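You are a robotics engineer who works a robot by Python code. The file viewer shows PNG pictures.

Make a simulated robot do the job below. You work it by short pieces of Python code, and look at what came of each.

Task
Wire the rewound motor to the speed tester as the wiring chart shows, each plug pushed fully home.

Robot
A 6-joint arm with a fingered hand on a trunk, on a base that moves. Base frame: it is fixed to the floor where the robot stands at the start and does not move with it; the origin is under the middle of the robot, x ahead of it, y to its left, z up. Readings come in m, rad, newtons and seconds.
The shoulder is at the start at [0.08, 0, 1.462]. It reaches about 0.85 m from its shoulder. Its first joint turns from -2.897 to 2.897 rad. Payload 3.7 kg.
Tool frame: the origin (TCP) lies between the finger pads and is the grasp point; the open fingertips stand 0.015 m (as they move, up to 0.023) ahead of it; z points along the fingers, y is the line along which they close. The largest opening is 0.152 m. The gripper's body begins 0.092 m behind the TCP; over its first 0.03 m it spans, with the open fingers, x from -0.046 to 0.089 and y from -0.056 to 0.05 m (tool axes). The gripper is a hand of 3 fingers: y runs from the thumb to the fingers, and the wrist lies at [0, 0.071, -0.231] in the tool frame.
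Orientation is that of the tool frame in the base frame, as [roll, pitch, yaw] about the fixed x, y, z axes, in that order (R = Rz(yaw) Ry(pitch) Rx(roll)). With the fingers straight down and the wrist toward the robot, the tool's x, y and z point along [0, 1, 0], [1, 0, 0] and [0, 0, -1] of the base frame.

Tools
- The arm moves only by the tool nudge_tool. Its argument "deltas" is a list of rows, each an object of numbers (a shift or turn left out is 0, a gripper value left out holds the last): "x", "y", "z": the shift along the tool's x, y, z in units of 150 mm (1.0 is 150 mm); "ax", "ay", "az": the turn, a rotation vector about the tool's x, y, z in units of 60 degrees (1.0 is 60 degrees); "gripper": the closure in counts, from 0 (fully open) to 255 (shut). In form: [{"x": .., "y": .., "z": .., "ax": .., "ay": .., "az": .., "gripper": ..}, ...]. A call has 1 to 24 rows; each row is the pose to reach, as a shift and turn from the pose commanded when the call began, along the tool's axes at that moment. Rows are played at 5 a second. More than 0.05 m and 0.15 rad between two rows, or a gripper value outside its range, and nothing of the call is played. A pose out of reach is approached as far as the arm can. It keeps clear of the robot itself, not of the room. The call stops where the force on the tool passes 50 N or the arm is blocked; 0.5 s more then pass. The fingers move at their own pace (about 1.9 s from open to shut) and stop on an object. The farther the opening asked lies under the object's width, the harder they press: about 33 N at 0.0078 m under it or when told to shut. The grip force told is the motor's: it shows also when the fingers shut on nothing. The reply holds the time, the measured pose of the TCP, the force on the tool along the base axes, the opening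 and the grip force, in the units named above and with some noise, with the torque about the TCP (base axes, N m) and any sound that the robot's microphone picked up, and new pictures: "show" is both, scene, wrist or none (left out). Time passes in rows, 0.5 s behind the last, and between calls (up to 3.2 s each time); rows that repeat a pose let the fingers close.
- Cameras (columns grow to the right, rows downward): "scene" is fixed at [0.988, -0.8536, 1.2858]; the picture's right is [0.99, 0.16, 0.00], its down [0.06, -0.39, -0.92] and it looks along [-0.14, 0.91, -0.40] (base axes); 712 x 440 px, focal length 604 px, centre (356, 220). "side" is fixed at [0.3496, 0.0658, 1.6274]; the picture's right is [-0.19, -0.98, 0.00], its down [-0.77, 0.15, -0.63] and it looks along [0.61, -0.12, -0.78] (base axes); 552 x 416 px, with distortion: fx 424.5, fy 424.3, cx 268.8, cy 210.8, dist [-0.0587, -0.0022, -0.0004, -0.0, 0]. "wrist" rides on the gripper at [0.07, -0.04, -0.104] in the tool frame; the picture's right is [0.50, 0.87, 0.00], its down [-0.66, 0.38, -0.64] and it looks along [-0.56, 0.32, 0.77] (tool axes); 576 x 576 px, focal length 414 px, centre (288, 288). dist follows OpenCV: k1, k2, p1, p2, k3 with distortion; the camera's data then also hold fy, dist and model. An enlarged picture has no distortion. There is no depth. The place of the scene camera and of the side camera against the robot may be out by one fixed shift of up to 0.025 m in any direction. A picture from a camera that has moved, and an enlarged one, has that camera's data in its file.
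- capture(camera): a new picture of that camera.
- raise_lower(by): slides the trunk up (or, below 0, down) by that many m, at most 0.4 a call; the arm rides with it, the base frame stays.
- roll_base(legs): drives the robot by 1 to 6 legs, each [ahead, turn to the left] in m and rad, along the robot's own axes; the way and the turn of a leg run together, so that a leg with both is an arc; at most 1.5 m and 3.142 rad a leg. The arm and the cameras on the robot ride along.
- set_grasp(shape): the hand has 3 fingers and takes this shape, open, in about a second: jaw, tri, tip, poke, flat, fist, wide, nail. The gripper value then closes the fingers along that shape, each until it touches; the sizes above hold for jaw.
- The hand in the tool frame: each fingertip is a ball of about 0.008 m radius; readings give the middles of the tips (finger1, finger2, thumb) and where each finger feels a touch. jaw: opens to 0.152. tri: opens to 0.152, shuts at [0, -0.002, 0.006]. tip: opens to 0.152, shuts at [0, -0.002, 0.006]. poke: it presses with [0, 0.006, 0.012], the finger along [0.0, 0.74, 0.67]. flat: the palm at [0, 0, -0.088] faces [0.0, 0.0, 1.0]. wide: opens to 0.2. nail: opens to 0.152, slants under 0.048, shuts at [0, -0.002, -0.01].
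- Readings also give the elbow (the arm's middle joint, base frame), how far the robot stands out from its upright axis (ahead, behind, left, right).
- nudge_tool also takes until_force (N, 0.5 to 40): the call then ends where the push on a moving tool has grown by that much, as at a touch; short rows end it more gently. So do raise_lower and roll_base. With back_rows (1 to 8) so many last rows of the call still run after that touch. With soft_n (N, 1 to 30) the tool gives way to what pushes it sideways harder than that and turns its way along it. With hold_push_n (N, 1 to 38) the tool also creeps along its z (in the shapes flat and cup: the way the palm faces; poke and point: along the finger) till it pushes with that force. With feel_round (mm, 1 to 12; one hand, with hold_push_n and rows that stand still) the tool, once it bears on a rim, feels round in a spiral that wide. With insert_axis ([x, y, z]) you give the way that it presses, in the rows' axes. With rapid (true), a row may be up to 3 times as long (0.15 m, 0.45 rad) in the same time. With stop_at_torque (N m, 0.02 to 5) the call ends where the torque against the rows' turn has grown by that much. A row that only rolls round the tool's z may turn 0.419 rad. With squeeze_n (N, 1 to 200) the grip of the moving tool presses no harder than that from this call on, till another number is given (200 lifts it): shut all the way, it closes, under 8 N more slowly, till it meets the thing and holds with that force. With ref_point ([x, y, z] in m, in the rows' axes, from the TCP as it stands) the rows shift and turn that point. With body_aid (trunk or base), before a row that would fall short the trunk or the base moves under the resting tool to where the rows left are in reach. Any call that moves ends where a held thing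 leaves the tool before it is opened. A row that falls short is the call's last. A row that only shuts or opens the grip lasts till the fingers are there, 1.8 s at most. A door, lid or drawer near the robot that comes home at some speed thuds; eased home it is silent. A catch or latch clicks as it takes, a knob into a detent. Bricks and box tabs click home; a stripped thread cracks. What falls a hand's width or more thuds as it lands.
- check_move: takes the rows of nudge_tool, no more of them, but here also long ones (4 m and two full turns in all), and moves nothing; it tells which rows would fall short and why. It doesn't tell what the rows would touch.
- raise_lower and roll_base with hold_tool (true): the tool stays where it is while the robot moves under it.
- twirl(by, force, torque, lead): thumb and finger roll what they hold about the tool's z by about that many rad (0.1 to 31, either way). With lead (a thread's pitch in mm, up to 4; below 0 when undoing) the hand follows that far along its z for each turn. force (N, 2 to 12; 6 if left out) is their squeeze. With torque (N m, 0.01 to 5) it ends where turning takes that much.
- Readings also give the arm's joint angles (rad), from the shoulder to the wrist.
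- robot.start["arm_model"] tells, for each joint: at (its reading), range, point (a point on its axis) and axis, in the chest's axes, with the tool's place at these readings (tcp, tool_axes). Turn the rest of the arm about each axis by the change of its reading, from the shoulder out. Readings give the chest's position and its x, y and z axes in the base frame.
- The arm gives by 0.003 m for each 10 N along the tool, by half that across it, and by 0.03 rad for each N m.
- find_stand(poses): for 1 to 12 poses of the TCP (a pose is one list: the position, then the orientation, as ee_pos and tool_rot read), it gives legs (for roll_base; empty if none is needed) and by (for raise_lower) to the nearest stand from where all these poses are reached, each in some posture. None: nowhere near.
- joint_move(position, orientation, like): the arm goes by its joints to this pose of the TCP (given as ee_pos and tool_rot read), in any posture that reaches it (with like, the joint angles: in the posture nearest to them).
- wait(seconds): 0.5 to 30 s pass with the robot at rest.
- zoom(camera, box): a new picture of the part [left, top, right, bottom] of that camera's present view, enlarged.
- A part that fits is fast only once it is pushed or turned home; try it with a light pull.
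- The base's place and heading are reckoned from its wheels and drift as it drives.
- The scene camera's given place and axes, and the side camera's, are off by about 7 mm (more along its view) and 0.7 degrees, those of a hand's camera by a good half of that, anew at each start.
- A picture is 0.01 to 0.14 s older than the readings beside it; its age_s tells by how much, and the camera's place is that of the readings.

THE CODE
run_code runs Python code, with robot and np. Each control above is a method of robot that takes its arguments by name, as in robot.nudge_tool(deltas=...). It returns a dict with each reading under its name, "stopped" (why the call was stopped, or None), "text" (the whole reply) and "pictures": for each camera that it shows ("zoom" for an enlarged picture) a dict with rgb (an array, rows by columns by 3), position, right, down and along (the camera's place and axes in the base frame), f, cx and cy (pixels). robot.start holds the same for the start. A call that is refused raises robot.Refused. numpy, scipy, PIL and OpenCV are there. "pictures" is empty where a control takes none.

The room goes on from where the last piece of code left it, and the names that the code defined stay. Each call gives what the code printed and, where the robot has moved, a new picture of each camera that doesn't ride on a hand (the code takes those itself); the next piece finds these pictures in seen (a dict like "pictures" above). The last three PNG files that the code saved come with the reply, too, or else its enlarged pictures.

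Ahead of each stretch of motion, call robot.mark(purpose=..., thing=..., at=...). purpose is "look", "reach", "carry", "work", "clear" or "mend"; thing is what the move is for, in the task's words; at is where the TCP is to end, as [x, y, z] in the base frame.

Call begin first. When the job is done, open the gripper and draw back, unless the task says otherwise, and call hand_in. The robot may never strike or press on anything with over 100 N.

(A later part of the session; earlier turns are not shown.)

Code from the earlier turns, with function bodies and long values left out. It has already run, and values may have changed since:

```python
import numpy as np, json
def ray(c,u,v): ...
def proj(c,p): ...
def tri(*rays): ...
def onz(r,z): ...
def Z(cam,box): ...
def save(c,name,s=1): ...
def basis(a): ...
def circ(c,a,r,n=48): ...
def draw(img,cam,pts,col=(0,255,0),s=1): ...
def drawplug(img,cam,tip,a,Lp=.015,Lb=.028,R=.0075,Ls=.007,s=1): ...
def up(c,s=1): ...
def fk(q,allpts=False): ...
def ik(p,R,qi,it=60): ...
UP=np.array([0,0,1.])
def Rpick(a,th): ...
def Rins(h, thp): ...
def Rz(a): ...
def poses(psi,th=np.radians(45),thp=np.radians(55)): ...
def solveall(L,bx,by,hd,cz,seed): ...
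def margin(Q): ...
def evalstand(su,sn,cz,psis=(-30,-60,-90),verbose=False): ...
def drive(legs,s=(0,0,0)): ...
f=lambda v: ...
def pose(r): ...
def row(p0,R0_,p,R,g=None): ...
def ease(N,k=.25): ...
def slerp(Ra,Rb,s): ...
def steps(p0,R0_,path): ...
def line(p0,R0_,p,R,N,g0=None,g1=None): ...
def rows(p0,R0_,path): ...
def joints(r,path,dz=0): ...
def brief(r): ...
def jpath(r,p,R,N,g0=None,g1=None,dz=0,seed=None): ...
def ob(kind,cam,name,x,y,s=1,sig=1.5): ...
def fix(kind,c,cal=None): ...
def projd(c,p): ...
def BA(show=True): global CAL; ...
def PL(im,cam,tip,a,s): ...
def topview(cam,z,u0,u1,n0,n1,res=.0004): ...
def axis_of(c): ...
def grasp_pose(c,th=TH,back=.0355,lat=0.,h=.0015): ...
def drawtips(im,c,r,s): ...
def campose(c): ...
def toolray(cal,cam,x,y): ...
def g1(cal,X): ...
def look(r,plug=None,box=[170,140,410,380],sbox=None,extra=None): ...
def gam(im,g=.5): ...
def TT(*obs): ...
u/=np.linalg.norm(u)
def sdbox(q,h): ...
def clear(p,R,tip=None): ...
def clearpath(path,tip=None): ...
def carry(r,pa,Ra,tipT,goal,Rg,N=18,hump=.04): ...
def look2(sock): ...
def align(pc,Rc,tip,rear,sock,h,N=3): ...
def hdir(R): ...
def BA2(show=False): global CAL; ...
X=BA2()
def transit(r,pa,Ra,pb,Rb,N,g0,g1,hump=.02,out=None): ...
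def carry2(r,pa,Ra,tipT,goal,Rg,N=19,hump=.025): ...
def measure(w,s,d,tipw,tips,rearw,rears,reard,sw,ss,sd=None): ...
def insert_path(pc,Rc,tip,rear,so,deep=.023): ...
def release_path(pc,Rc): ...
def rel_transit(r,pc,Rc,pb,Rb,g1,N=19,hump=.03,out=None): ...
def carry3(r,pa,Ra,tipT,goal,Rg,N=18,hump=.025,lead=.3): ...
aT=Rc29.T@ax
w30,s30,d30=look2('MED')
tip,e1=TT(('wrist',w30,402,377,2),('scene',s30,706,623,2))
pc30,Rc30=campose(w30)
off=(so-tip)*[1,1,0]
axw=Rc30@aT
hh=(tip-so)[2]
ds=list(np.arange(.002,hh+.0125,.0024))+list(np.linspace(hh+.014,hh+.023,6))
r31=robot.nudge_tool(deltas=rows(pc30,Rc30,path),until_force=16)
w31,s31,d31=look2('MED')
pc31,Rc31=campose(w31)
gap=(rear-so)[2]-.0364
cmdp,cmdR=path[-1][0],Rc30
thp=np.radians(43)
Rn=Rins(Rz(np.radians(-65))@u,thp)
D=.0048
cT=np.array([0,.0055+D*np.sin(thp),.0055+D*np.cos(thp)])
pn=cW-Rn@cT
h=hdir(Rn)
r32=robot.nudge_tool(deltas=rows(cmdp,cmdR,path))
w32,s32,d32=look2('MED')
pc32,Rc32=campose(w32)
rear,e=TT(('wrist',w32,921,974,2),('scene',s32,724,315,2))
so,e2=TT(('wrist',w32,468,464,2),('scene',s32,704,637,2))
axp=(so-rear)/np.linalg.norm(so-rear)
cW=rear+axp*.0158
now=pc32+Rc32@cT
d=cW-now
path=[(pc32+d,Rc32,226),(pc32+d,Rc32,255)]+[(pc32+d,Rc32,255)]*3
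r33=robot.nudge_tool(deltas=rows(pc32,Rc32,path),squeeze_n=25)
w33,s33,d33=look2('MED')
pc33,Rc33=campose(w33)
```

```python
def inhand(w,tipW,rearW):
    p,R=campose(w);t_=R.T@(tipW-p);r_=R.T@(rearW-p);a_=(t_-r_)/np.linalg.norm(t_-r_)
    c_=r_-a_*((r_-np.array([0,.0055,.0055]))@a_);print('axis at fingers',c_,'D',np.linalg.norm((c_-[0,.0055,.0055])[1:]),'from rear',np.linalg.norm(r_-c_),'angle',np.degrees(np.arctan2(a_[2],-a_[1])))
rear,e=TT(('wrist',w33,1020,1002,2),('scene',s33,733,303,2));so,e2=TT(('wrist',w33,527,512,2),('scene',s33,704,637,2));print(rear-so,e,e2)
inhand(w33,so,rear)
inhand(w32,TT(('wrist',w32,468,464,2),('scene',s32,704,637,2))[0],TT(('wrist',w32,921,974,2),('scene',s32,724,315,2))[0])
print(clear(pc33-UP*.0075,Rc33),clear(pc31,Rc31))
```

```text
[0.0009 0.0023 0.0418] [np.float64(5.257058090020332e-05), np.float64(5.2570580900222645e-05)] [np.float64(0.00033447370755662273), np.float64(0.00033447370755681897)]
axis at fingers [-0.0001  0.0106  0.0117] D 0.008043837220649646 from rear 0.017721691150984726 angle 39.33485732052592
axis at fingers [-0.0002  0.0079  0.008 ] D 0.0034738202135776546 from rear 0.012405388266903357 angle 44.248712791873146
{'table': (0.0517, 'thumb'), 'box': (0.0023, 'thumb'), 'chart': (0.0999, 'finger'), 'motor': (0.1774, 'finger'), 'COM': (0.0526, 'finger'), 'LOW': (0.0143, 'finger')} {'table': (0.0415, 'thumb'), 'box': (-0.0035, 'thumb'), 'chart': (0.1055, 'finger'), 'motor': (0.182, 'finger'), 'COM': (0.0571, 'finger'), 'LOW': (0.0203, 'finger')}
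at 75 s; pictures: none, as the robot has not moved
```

```python
st=-(rear-so)*np.array([1,1,0])*.55
ds=[.001,.003,.005,.007,.009,.0105,.012,.013,.014]
path=[(pc33+st*min(1,(i+1)/2)-UP*d,Rc33,None) for i,d in enumerate(ds)]
robot.mark(purpose='work',thing='red plug',at=[float(x) for x in pc33+st-UP*.0065])
r34=robot.nudge_tool(deltas=rows(pc33,Rc33,path),until_force=15);brief(r34)
w34,s34,d34=look2('MED');pc34,Rc34=campose(w34);print(pc34-pc33)
```

```text
time: 76.8
ee_pos: [0.9934, -0.1077, 0.8659]
tool_rot: [2.309, 0.003, 2.659]
wrist_force: [-1.1, -0.8, 4.0]
wrist_torque: [0.07, -0.02, 0.0]
gripper_width: 0.0052
gripper_force: 24.8
fingertips: [[0.01, 0.0051, 0.0037], [-0.0093, 0.0062, 0.0042], [-0.0003, 0.0007, 0.0021]]
touch: [[0.0064, 0.0068, 0.0092], [-0.0061, 0.007, 0.0094], -]
joint angles: [0.405, 0.571, 0.0, 1.014, 0.115, -1.52, -1.086]
joints allow a turn about the tool's z of: [0.698, -1.745]
trunk travel left (down, up): [-0.733, 0.107]
chest position: [0.3861, -0.2522, 1.3722]
[ 0.0005 -0.001  -0.012 ]
at 77 s; pictures: scene, side, a.png, b.png, c.png
```

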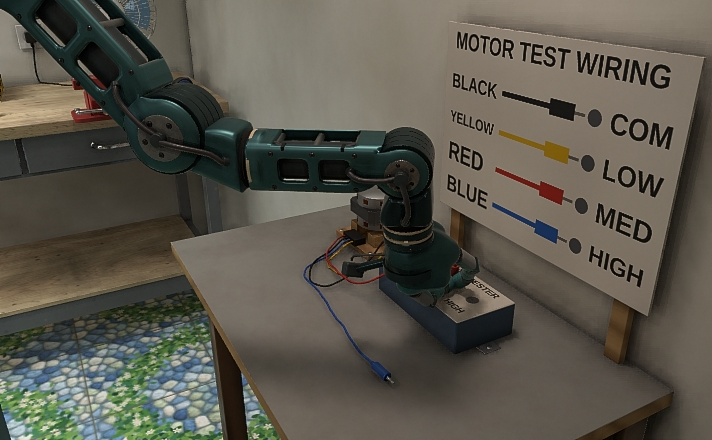

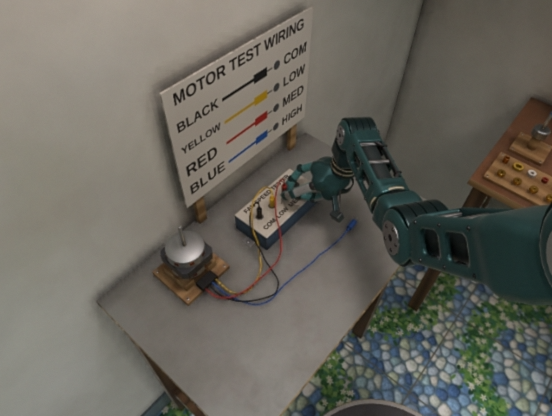

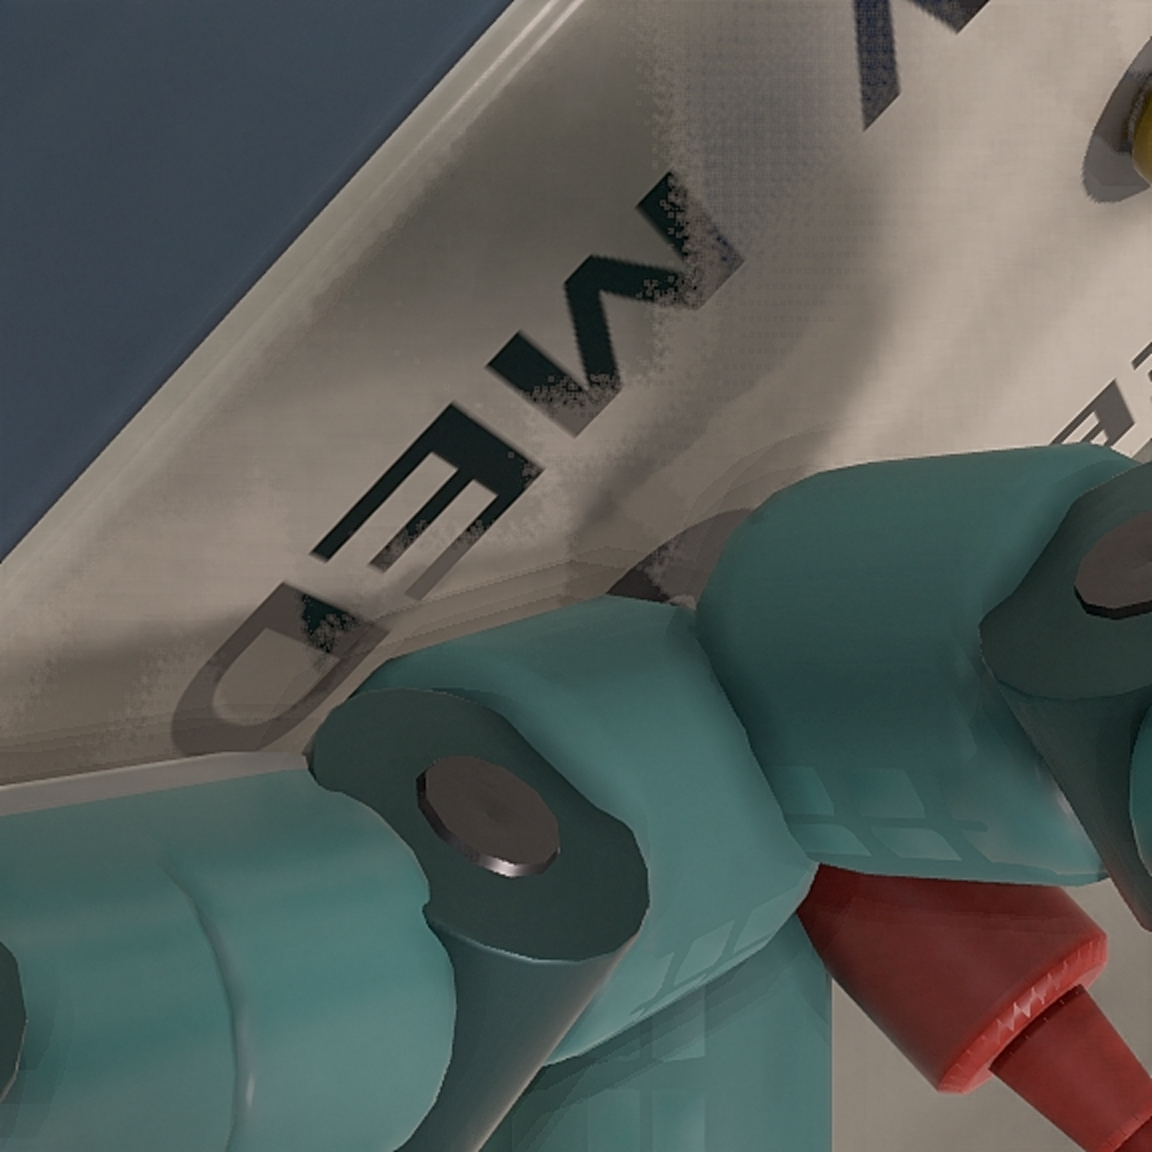

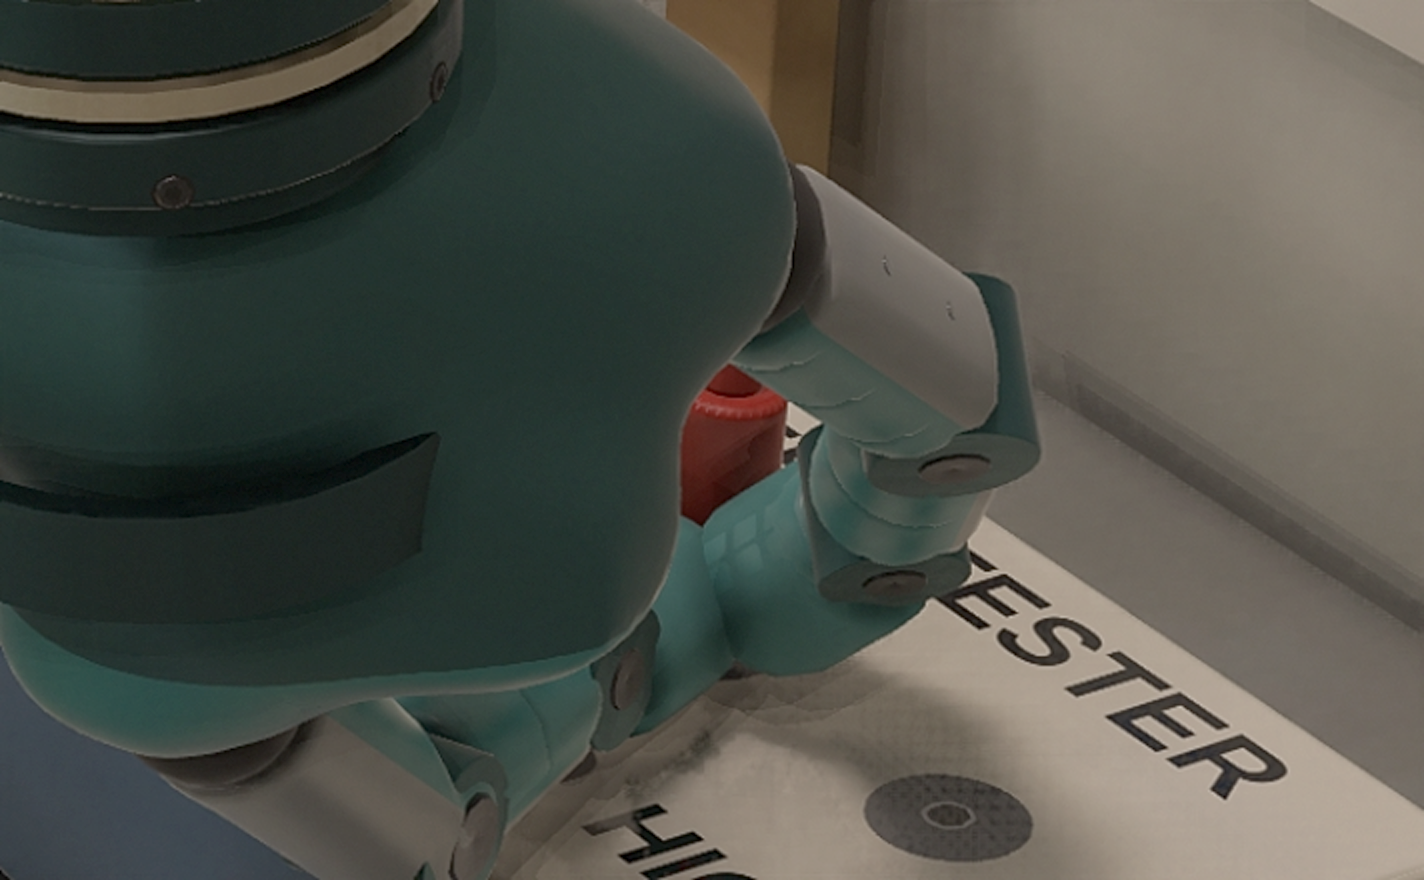

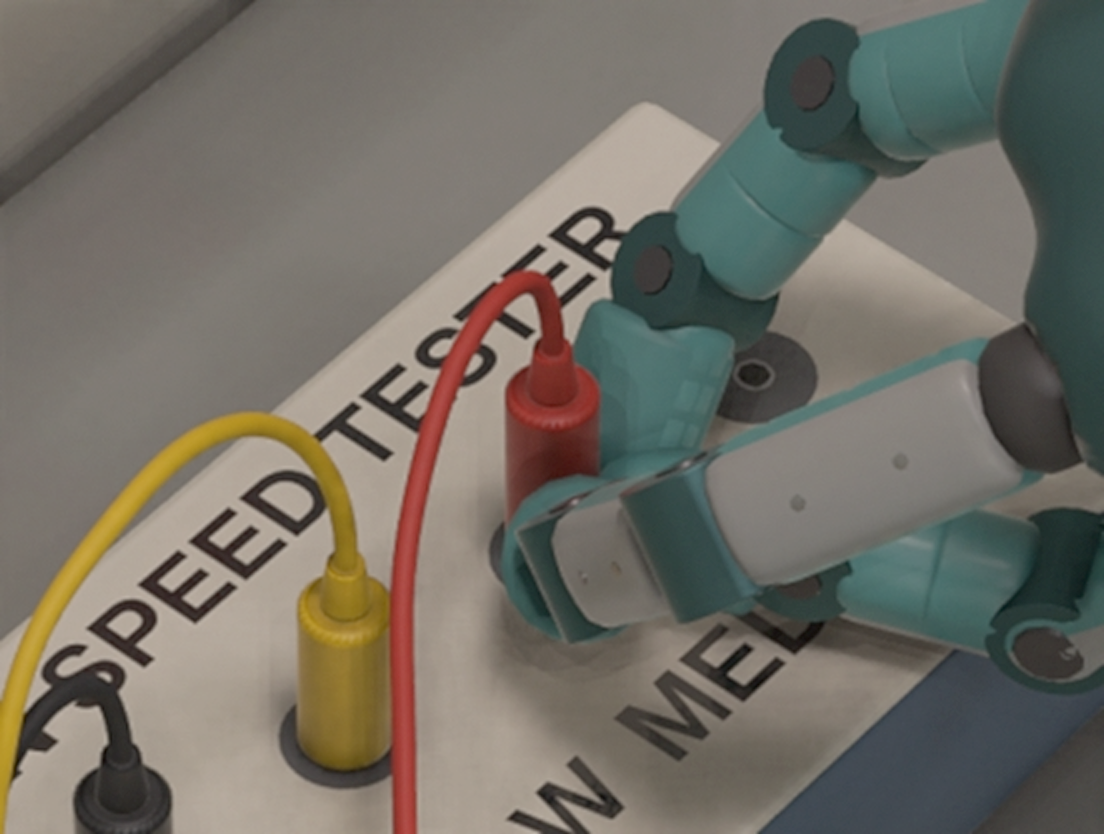

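```python
h=hdir(Rc34)
path=[(pc34+h*b+UP*z,Rc34,None) for b,z in((.002,.0025),(.005,.005),(.006,.014),(.005,.025),(.001,.0315),(-.003,.032))]
robot.mark(purpose='mend',thing='red plug',at=[float(x) for x in path[-1][0]-UP*.0025])
r35=robot.nudge_tool(deltas=rows(pc34,Rc34,path));brief(r35)
w35,s35,d35=look2('MED');pc35,Rc35=campose(w35);print(pc35-pc34)
```

```text
time: 78.1
ee_pos: [0.989, -0.1131, 0.8739]
tool_rot: [2.316, 0.0, 2.659]
wrist_force: [-0.9, -0.7, -0.3]
wrist_torque: [0.0, -0.01, 0.02]
gripper_width: 0.0041
gripper_force: 25.2
fingertips: [[0.0088, 0.006, 0.004], [-0.0092, 0.0042, 0.0036], [-0.0005, -0.0001, 0.0031]]
joint angles: [0.415, 0.553, 0.0, 1.084, 0.113, -1.58, -1.089]
joints allow a turn about the tool's z of: [1.047, -1.745]
trunk travel left (down, up): [-0.733, 0.107]
chest position: [0.3876, -0.2511, 1.3731]
stopped in row 5: the held thing left the tool; the commanded pose is now the measured one
[-0.0042 -0.0053  0.0085]
at 78 s; pictures: scene, side, a.png, b.png, c.png
```

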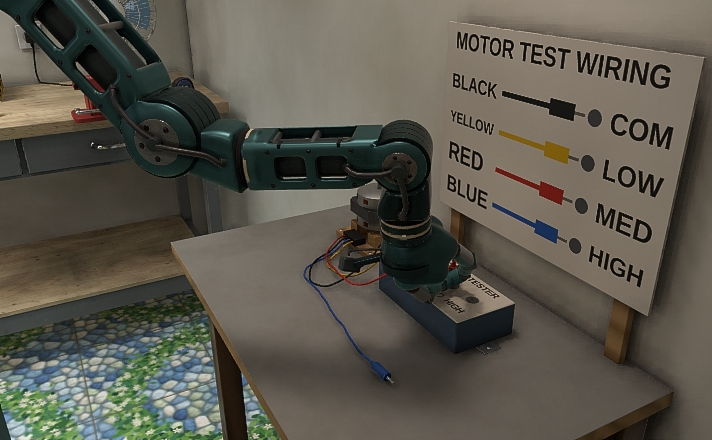

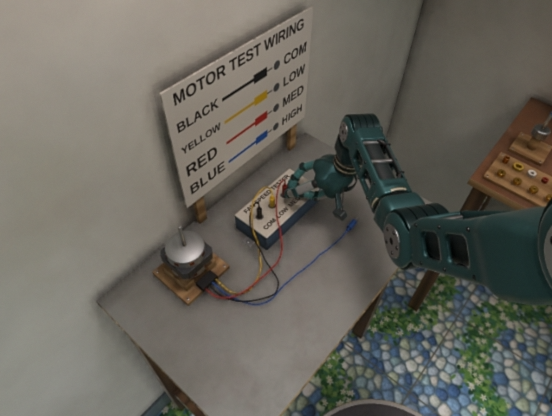

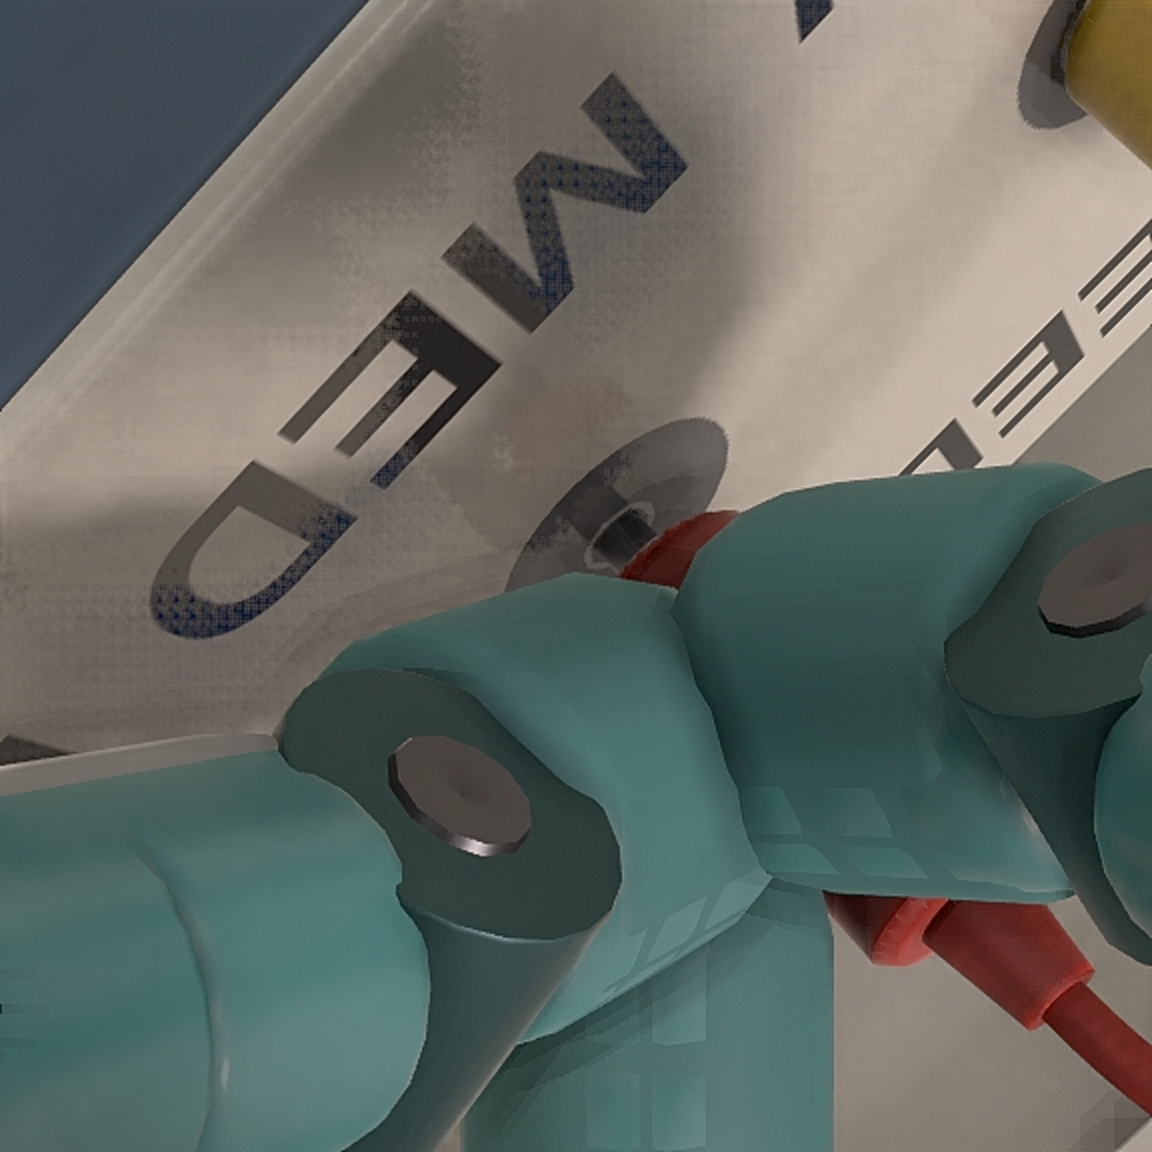

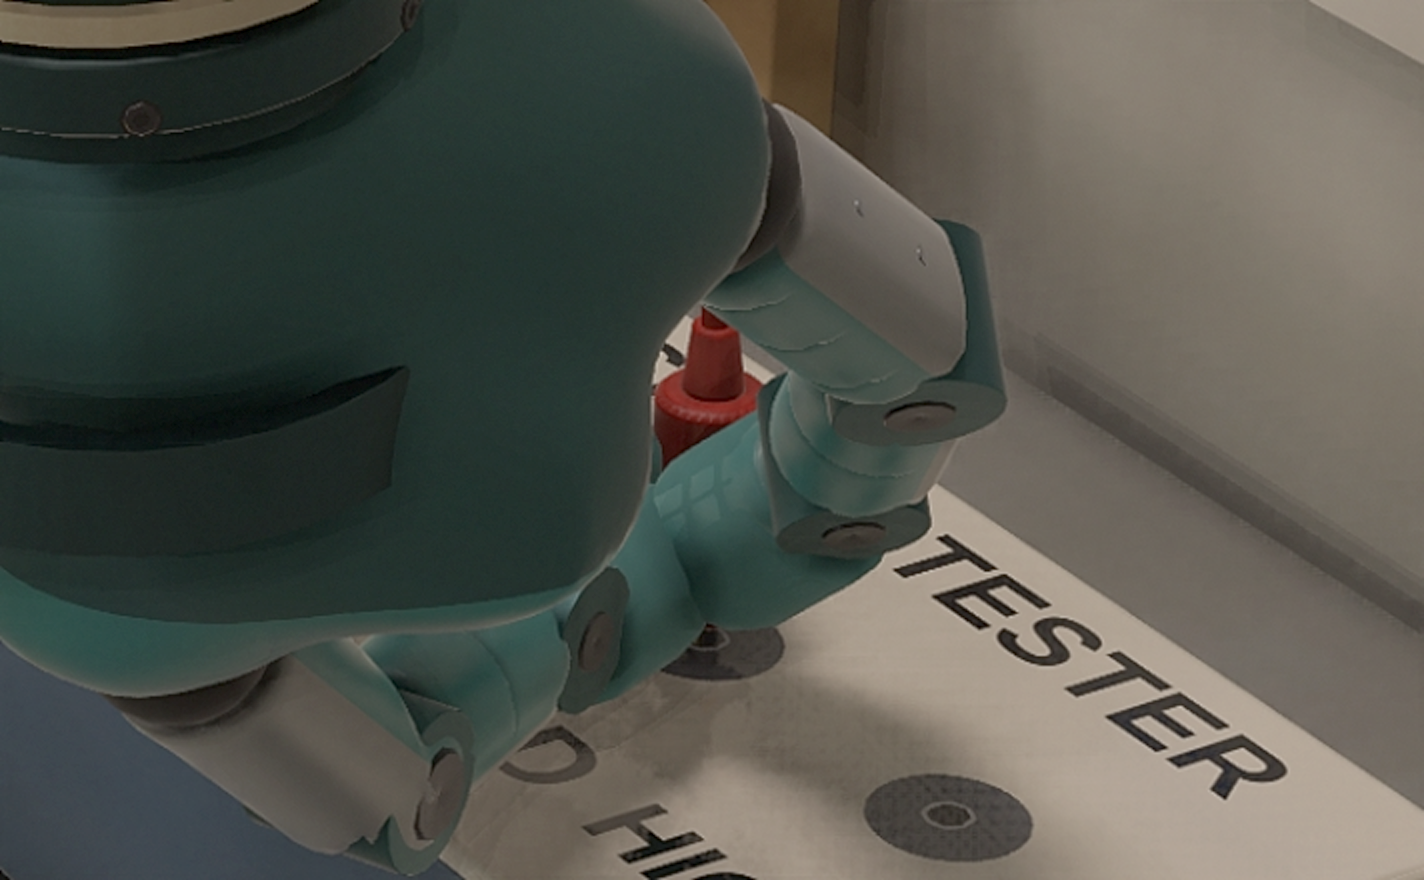

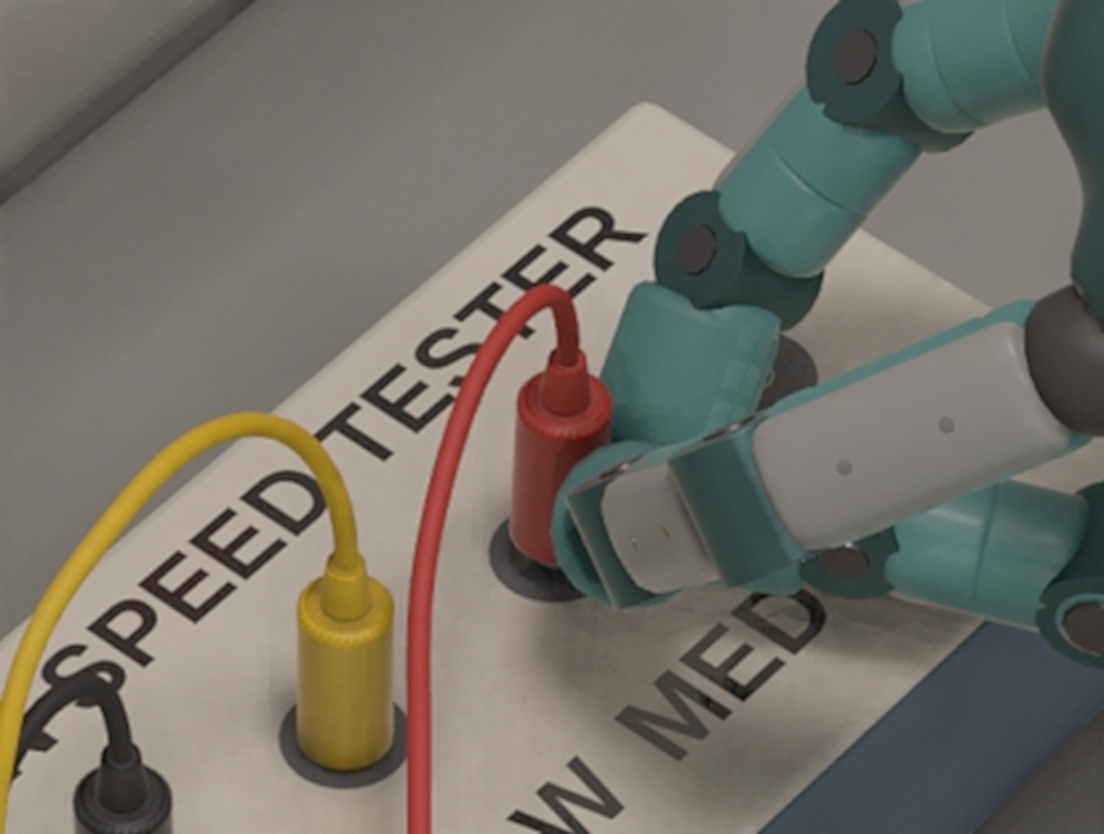

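```python
rear,e=TT(('wrist',w35,1063,998,2),('scene',s35,714,324,2));so,e2=TT(('wrist',w35,620,535,2),('scene',s35,704,637,2));print(rear-so,e,e2)
inhand(w35,so,rear)
D=.0042;cT=np.array([0,.0055+D*np.sin(thp),.0055+D*np.cos(thp)])
cW=so+(rear-so)*[.3,.3,1]+UP*.001;pn=cW-Rc35@cT;d=pn-pc35;h=hdir(Rc35);print(d,d@h)
dz=d[2];dxy=d*[1,1,0]
path=[(pc35+dxy*sx+UP*dz*sz,Rc35,None) for sx,sz in((0,.3),(.05,.7),(.4,.97),(.85,1),(1,1))]
r36=robot.nudge_tool(deltas=rows(pc35,Rc35,path));brief(r36)
w36,s36,d36=look2('MED');pc36,Rc36=campose(w36);print(pc36-pn)
```

```text
[-0.001  -0.0002  0.0402] [np.float64(0.000606627397298706), np.float64(0.0006066273972985198)] [np.float64(0.0008361721346431615), np.float64(0.0008361721346434764)]
axis at fingers [-0.0002  0.0149  0.0153] D 0.013568878064352701 from rear 0.01843214307798681 angle 43.61024189429374
[0.0048 0.0083 0.0196] -0.009524609144026884
time: 79.4
ee_pos: [0.9931, -0.1065, 0.8935]
tool_rot: [2.316, 0.0, 2.659]
wrist_force: [0.6, -0.9, 0.4]
wrist_torque: [-0.02, 0.03, -0.01]
gripper_width: 0.0041
gripper_force: 24.7
fingertips: [[0.0088, 0.006, 0.004], [-0.0092, 0.0042, 0.0036], [-0.0005, -0.0001, 0.0031]]
joint angles: [0.398, 0.567, 0.0, 1.133, 0.112, -1.639, -1.066]
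joints allow a turn about the tool's z of: [1.222, -1.745]
trunk travel left (down, up): [-0.733, 0.107]
chest position: [0.3867, -0.2519, 1.3727]
[ 0.     -0.0003  0.0016]
at 79 s; pictures: scene, side, a.png, b.png, c.png
```

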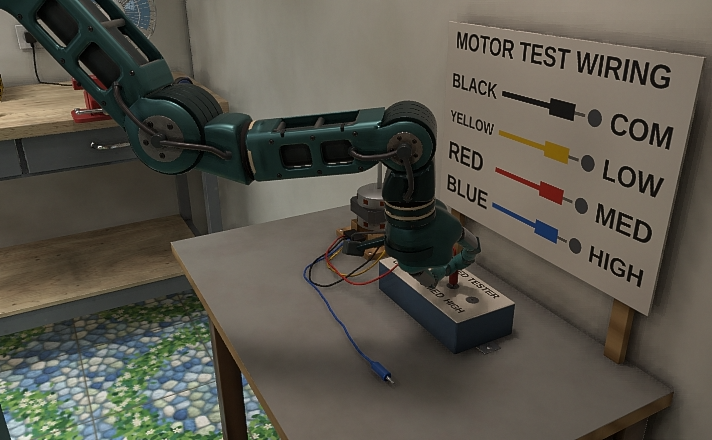

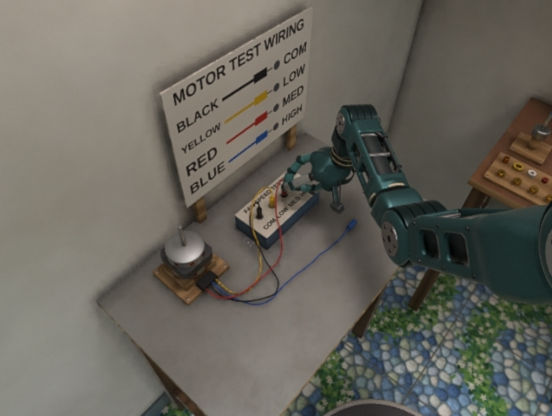

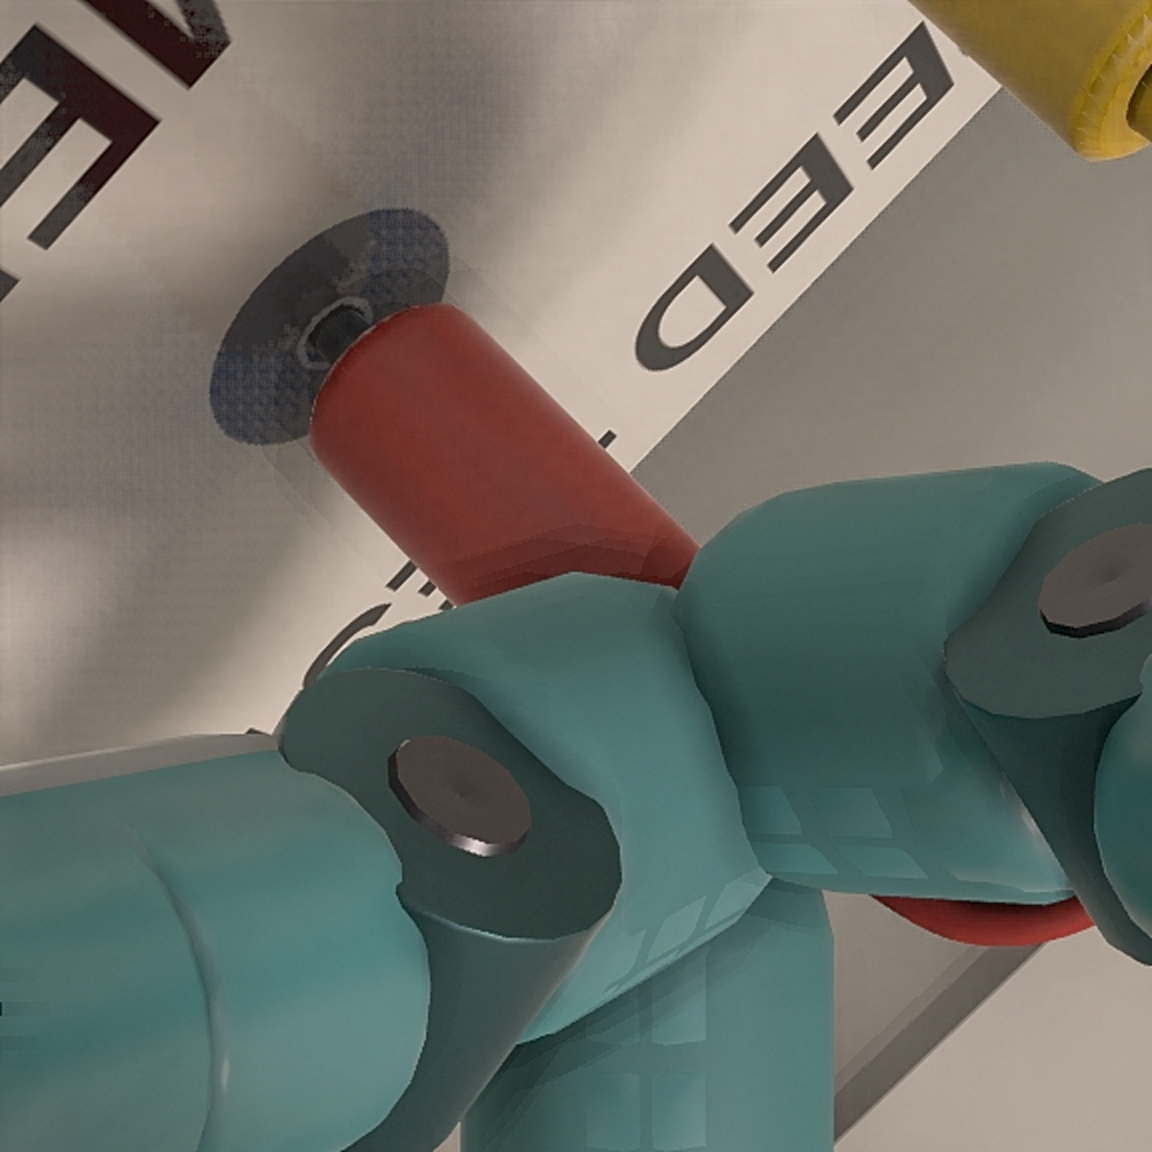

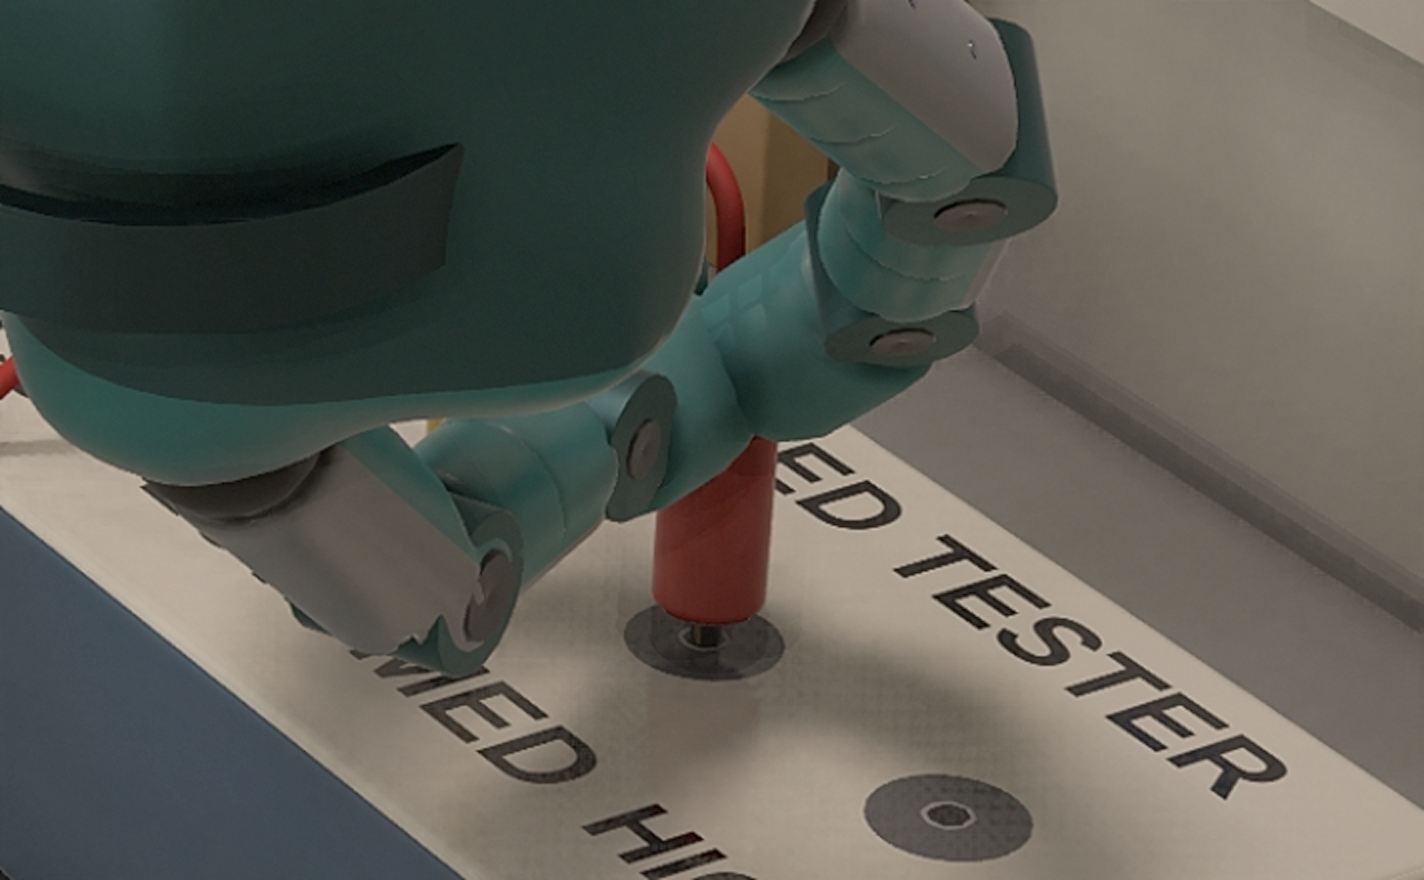

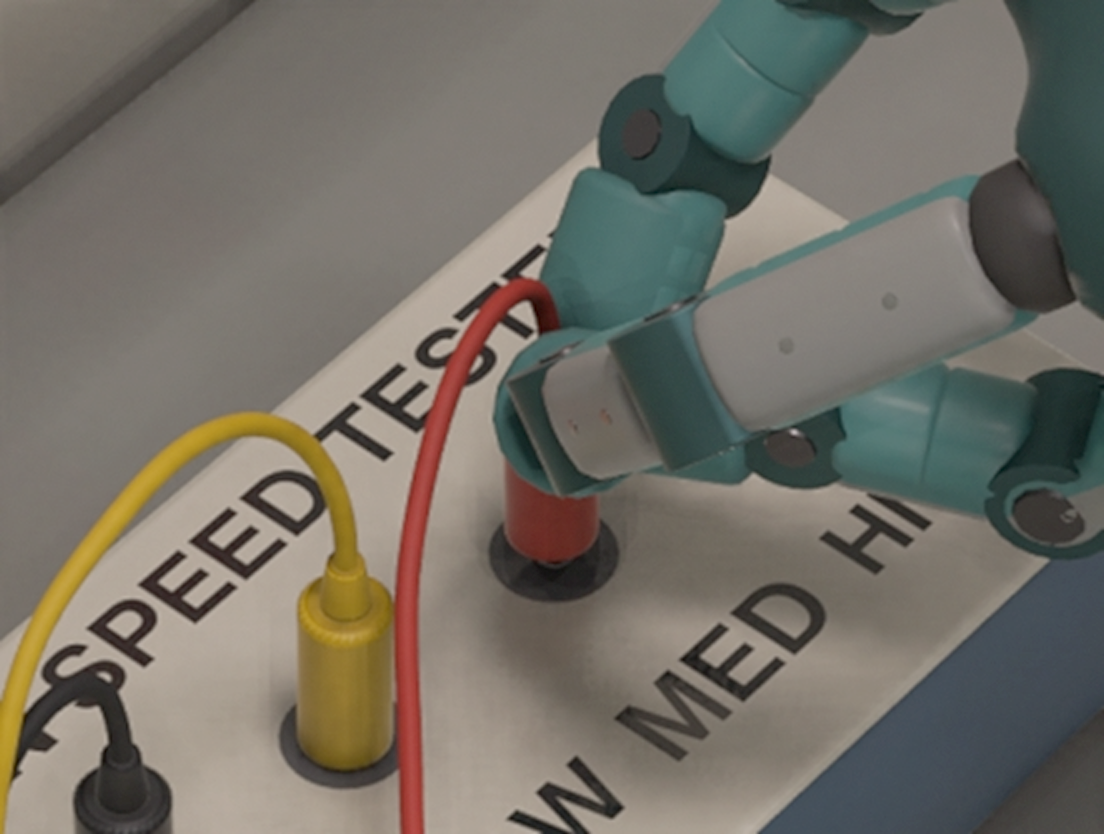

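```python
ds=[.002,.004,.006,.008,.010,.012,.0135,.015,.0165,.018,.019]
robot.mark(purpose='work',thing='red plug',at=[float(x) for x in pc36-UP*.010])
r37=robot.nudge_tool(deltas=rows(pc36,Rc36,[(pc36-UP*d,Rc36,None) for d in ds]),until_force=14);brief(r37)
w37,s37,d37=look2('MED');pc37,Rc37=campose(w37);print(pc37-pc36)
```

```text
time: 81.9
ee_pos: [0.9935, -0.1067, 0.8769]
tool_rot: [2.313, 0.002, 2.656]
wrist_force: [-2.0, -3.1, 3.6]
wrist_torque: [0.07, -0.04, -0.02]
gripper_width: 0.0034
gripper_force: 4.7
fingertips: [[0.0096, 0.0068, 0.005], [-0.0116, 0.006, 0.0047], [-0.0005, -0.0023, 0.0045]]
touch: [[0.0053, 0.0061, 0.0073], -, -]
joint angles: [0.4, 0.571, 0.0, 1.058, 0.113, -1.566, -1.075]
joints allow a turn about the tool's z of: [0.873, -1.745]
trunk travel left (down, up): [-0.733, 0.107]
chest position: [0.3857, -0.2512, 1.3735]
[-0.0007 -0.0008 -0.0187]
at 82 s; pictures: scene, side, a.png, b.png, c.png
```

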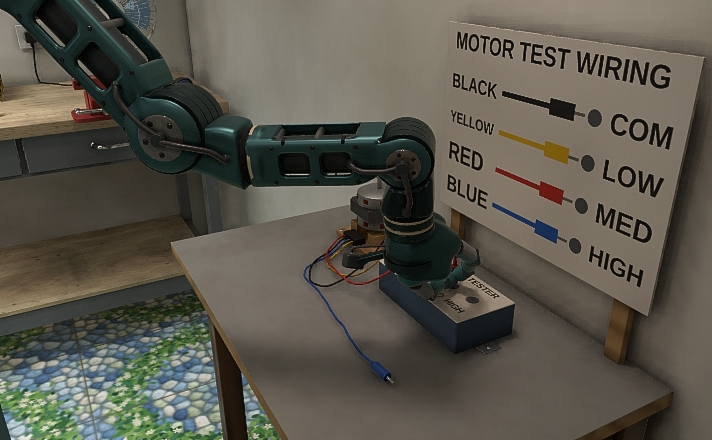

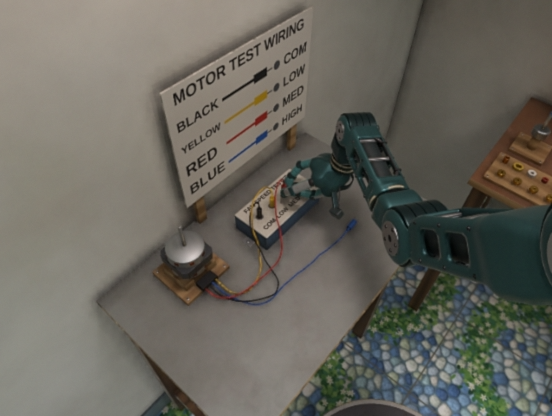

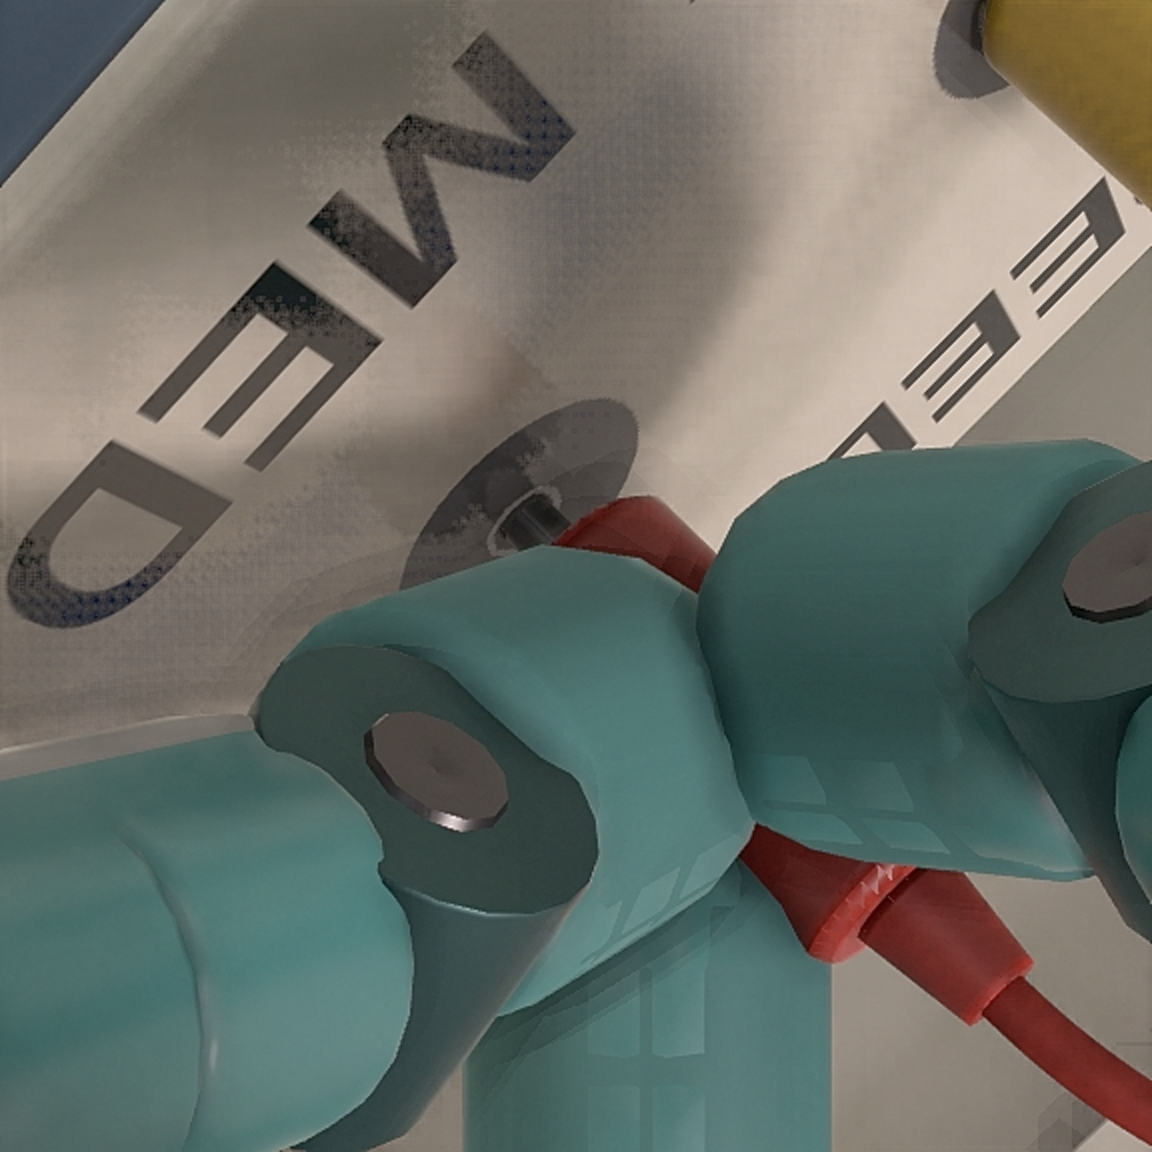

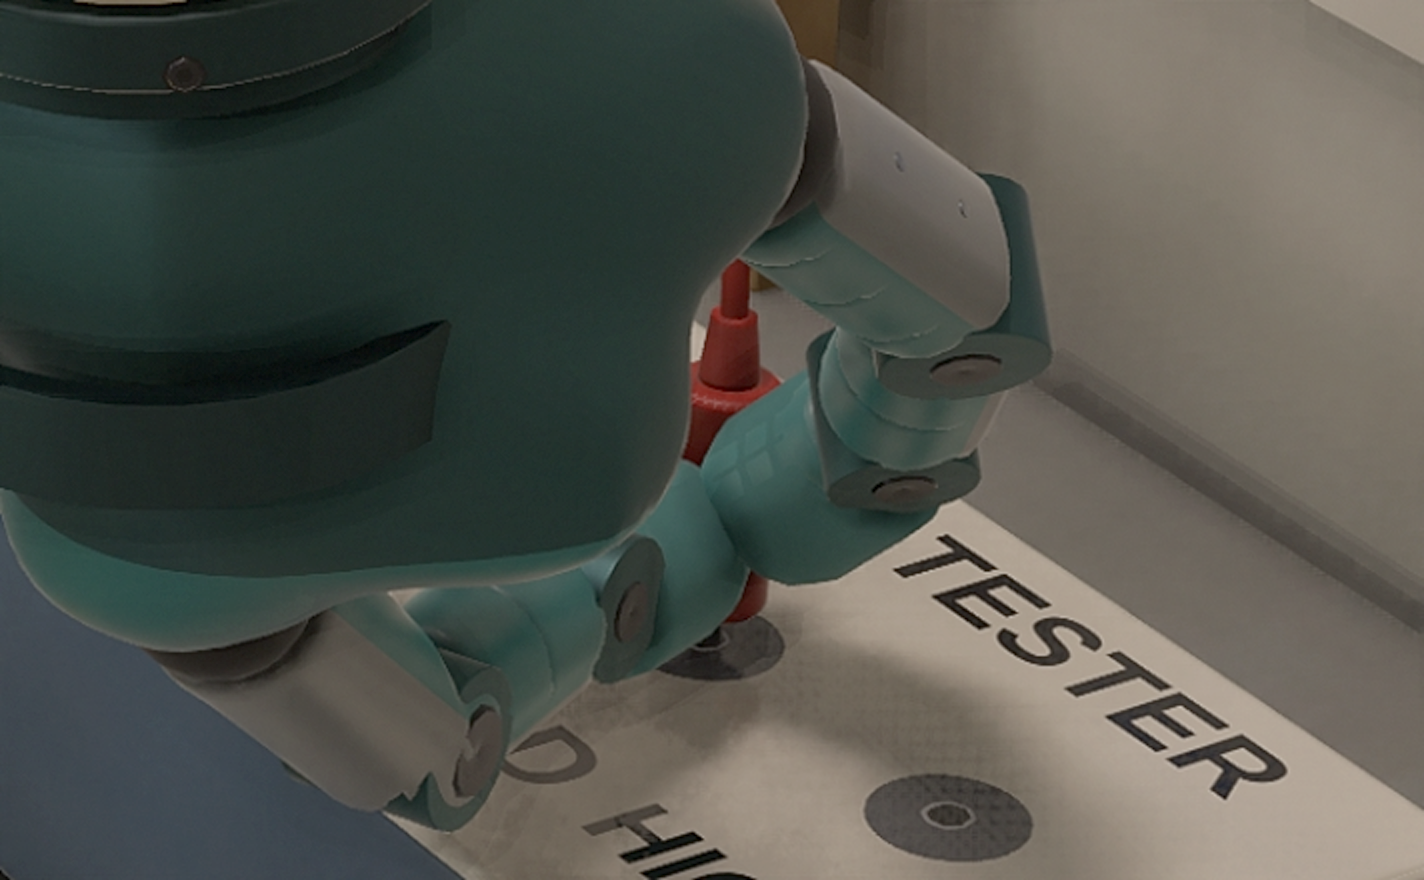

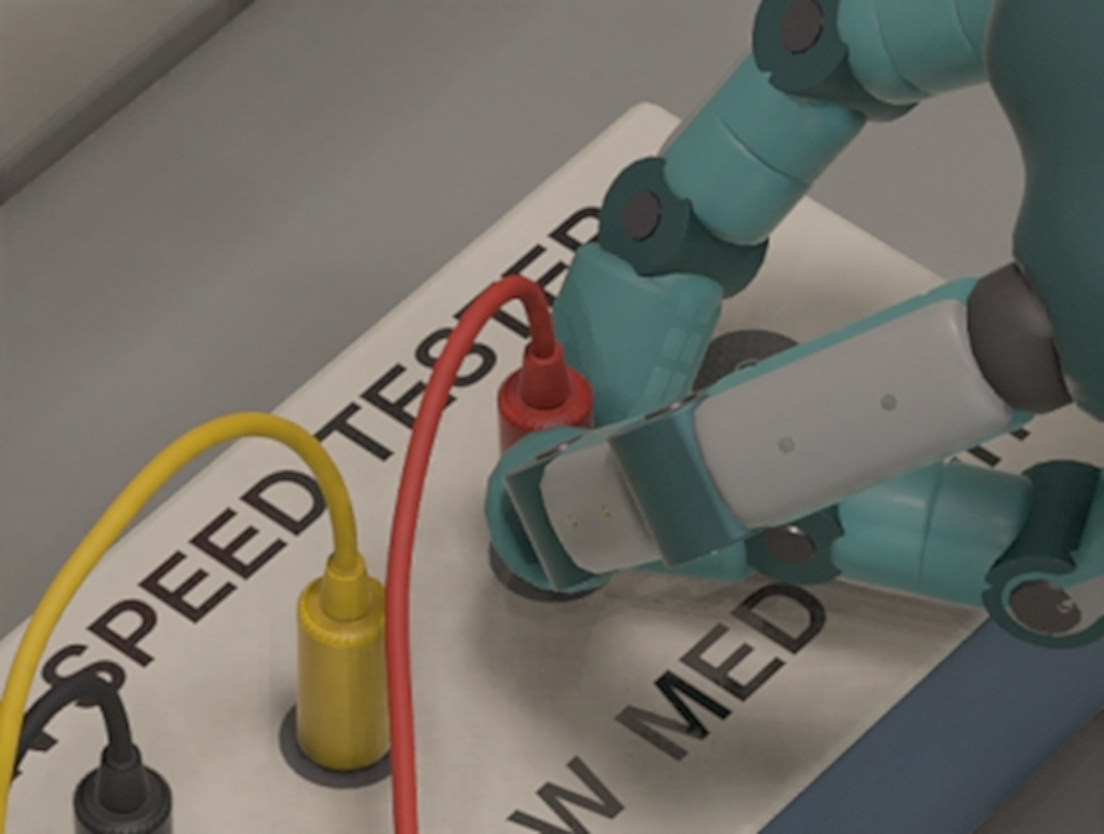

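```python
r38=robot.wait(seconds=1.5);brief(r38)
w38,s38,d38=look2('MED');pc38,Rc38=campose(w38)
```

```text
time: 83.4
ee_pos: [0.9935, -0.1066, 0.8768]
tool_rot: [2.313, 0.002, 2.656]
wrist_force: [-1.7, -3.6, 3.6]
mean force: [-1.99, -3.64, 3.55]
wrist_torque: [0.02, -0.01, -0.03]
gripper_width: 0.0034
gripper_force: 5.3
fingertips: [[0.0096, 0.0068, 0.005], [-0.0116, 0.006, 0.0047], [-0.0005, -0.0023, 0.0045]]
touch: [[0.0055, 0.0059, 0.0075], -, -]
joint angles: [0.4, 0.571, 0.0, 1.058, 0.112, -1.566, -1.075]
trunk travel left (down, up): [-0.733, 0.107]
chest position: [0.3858, -0.2511, 1.3734]
at 83 s; pictures: scene, side, a.png, b.png, c.png
```

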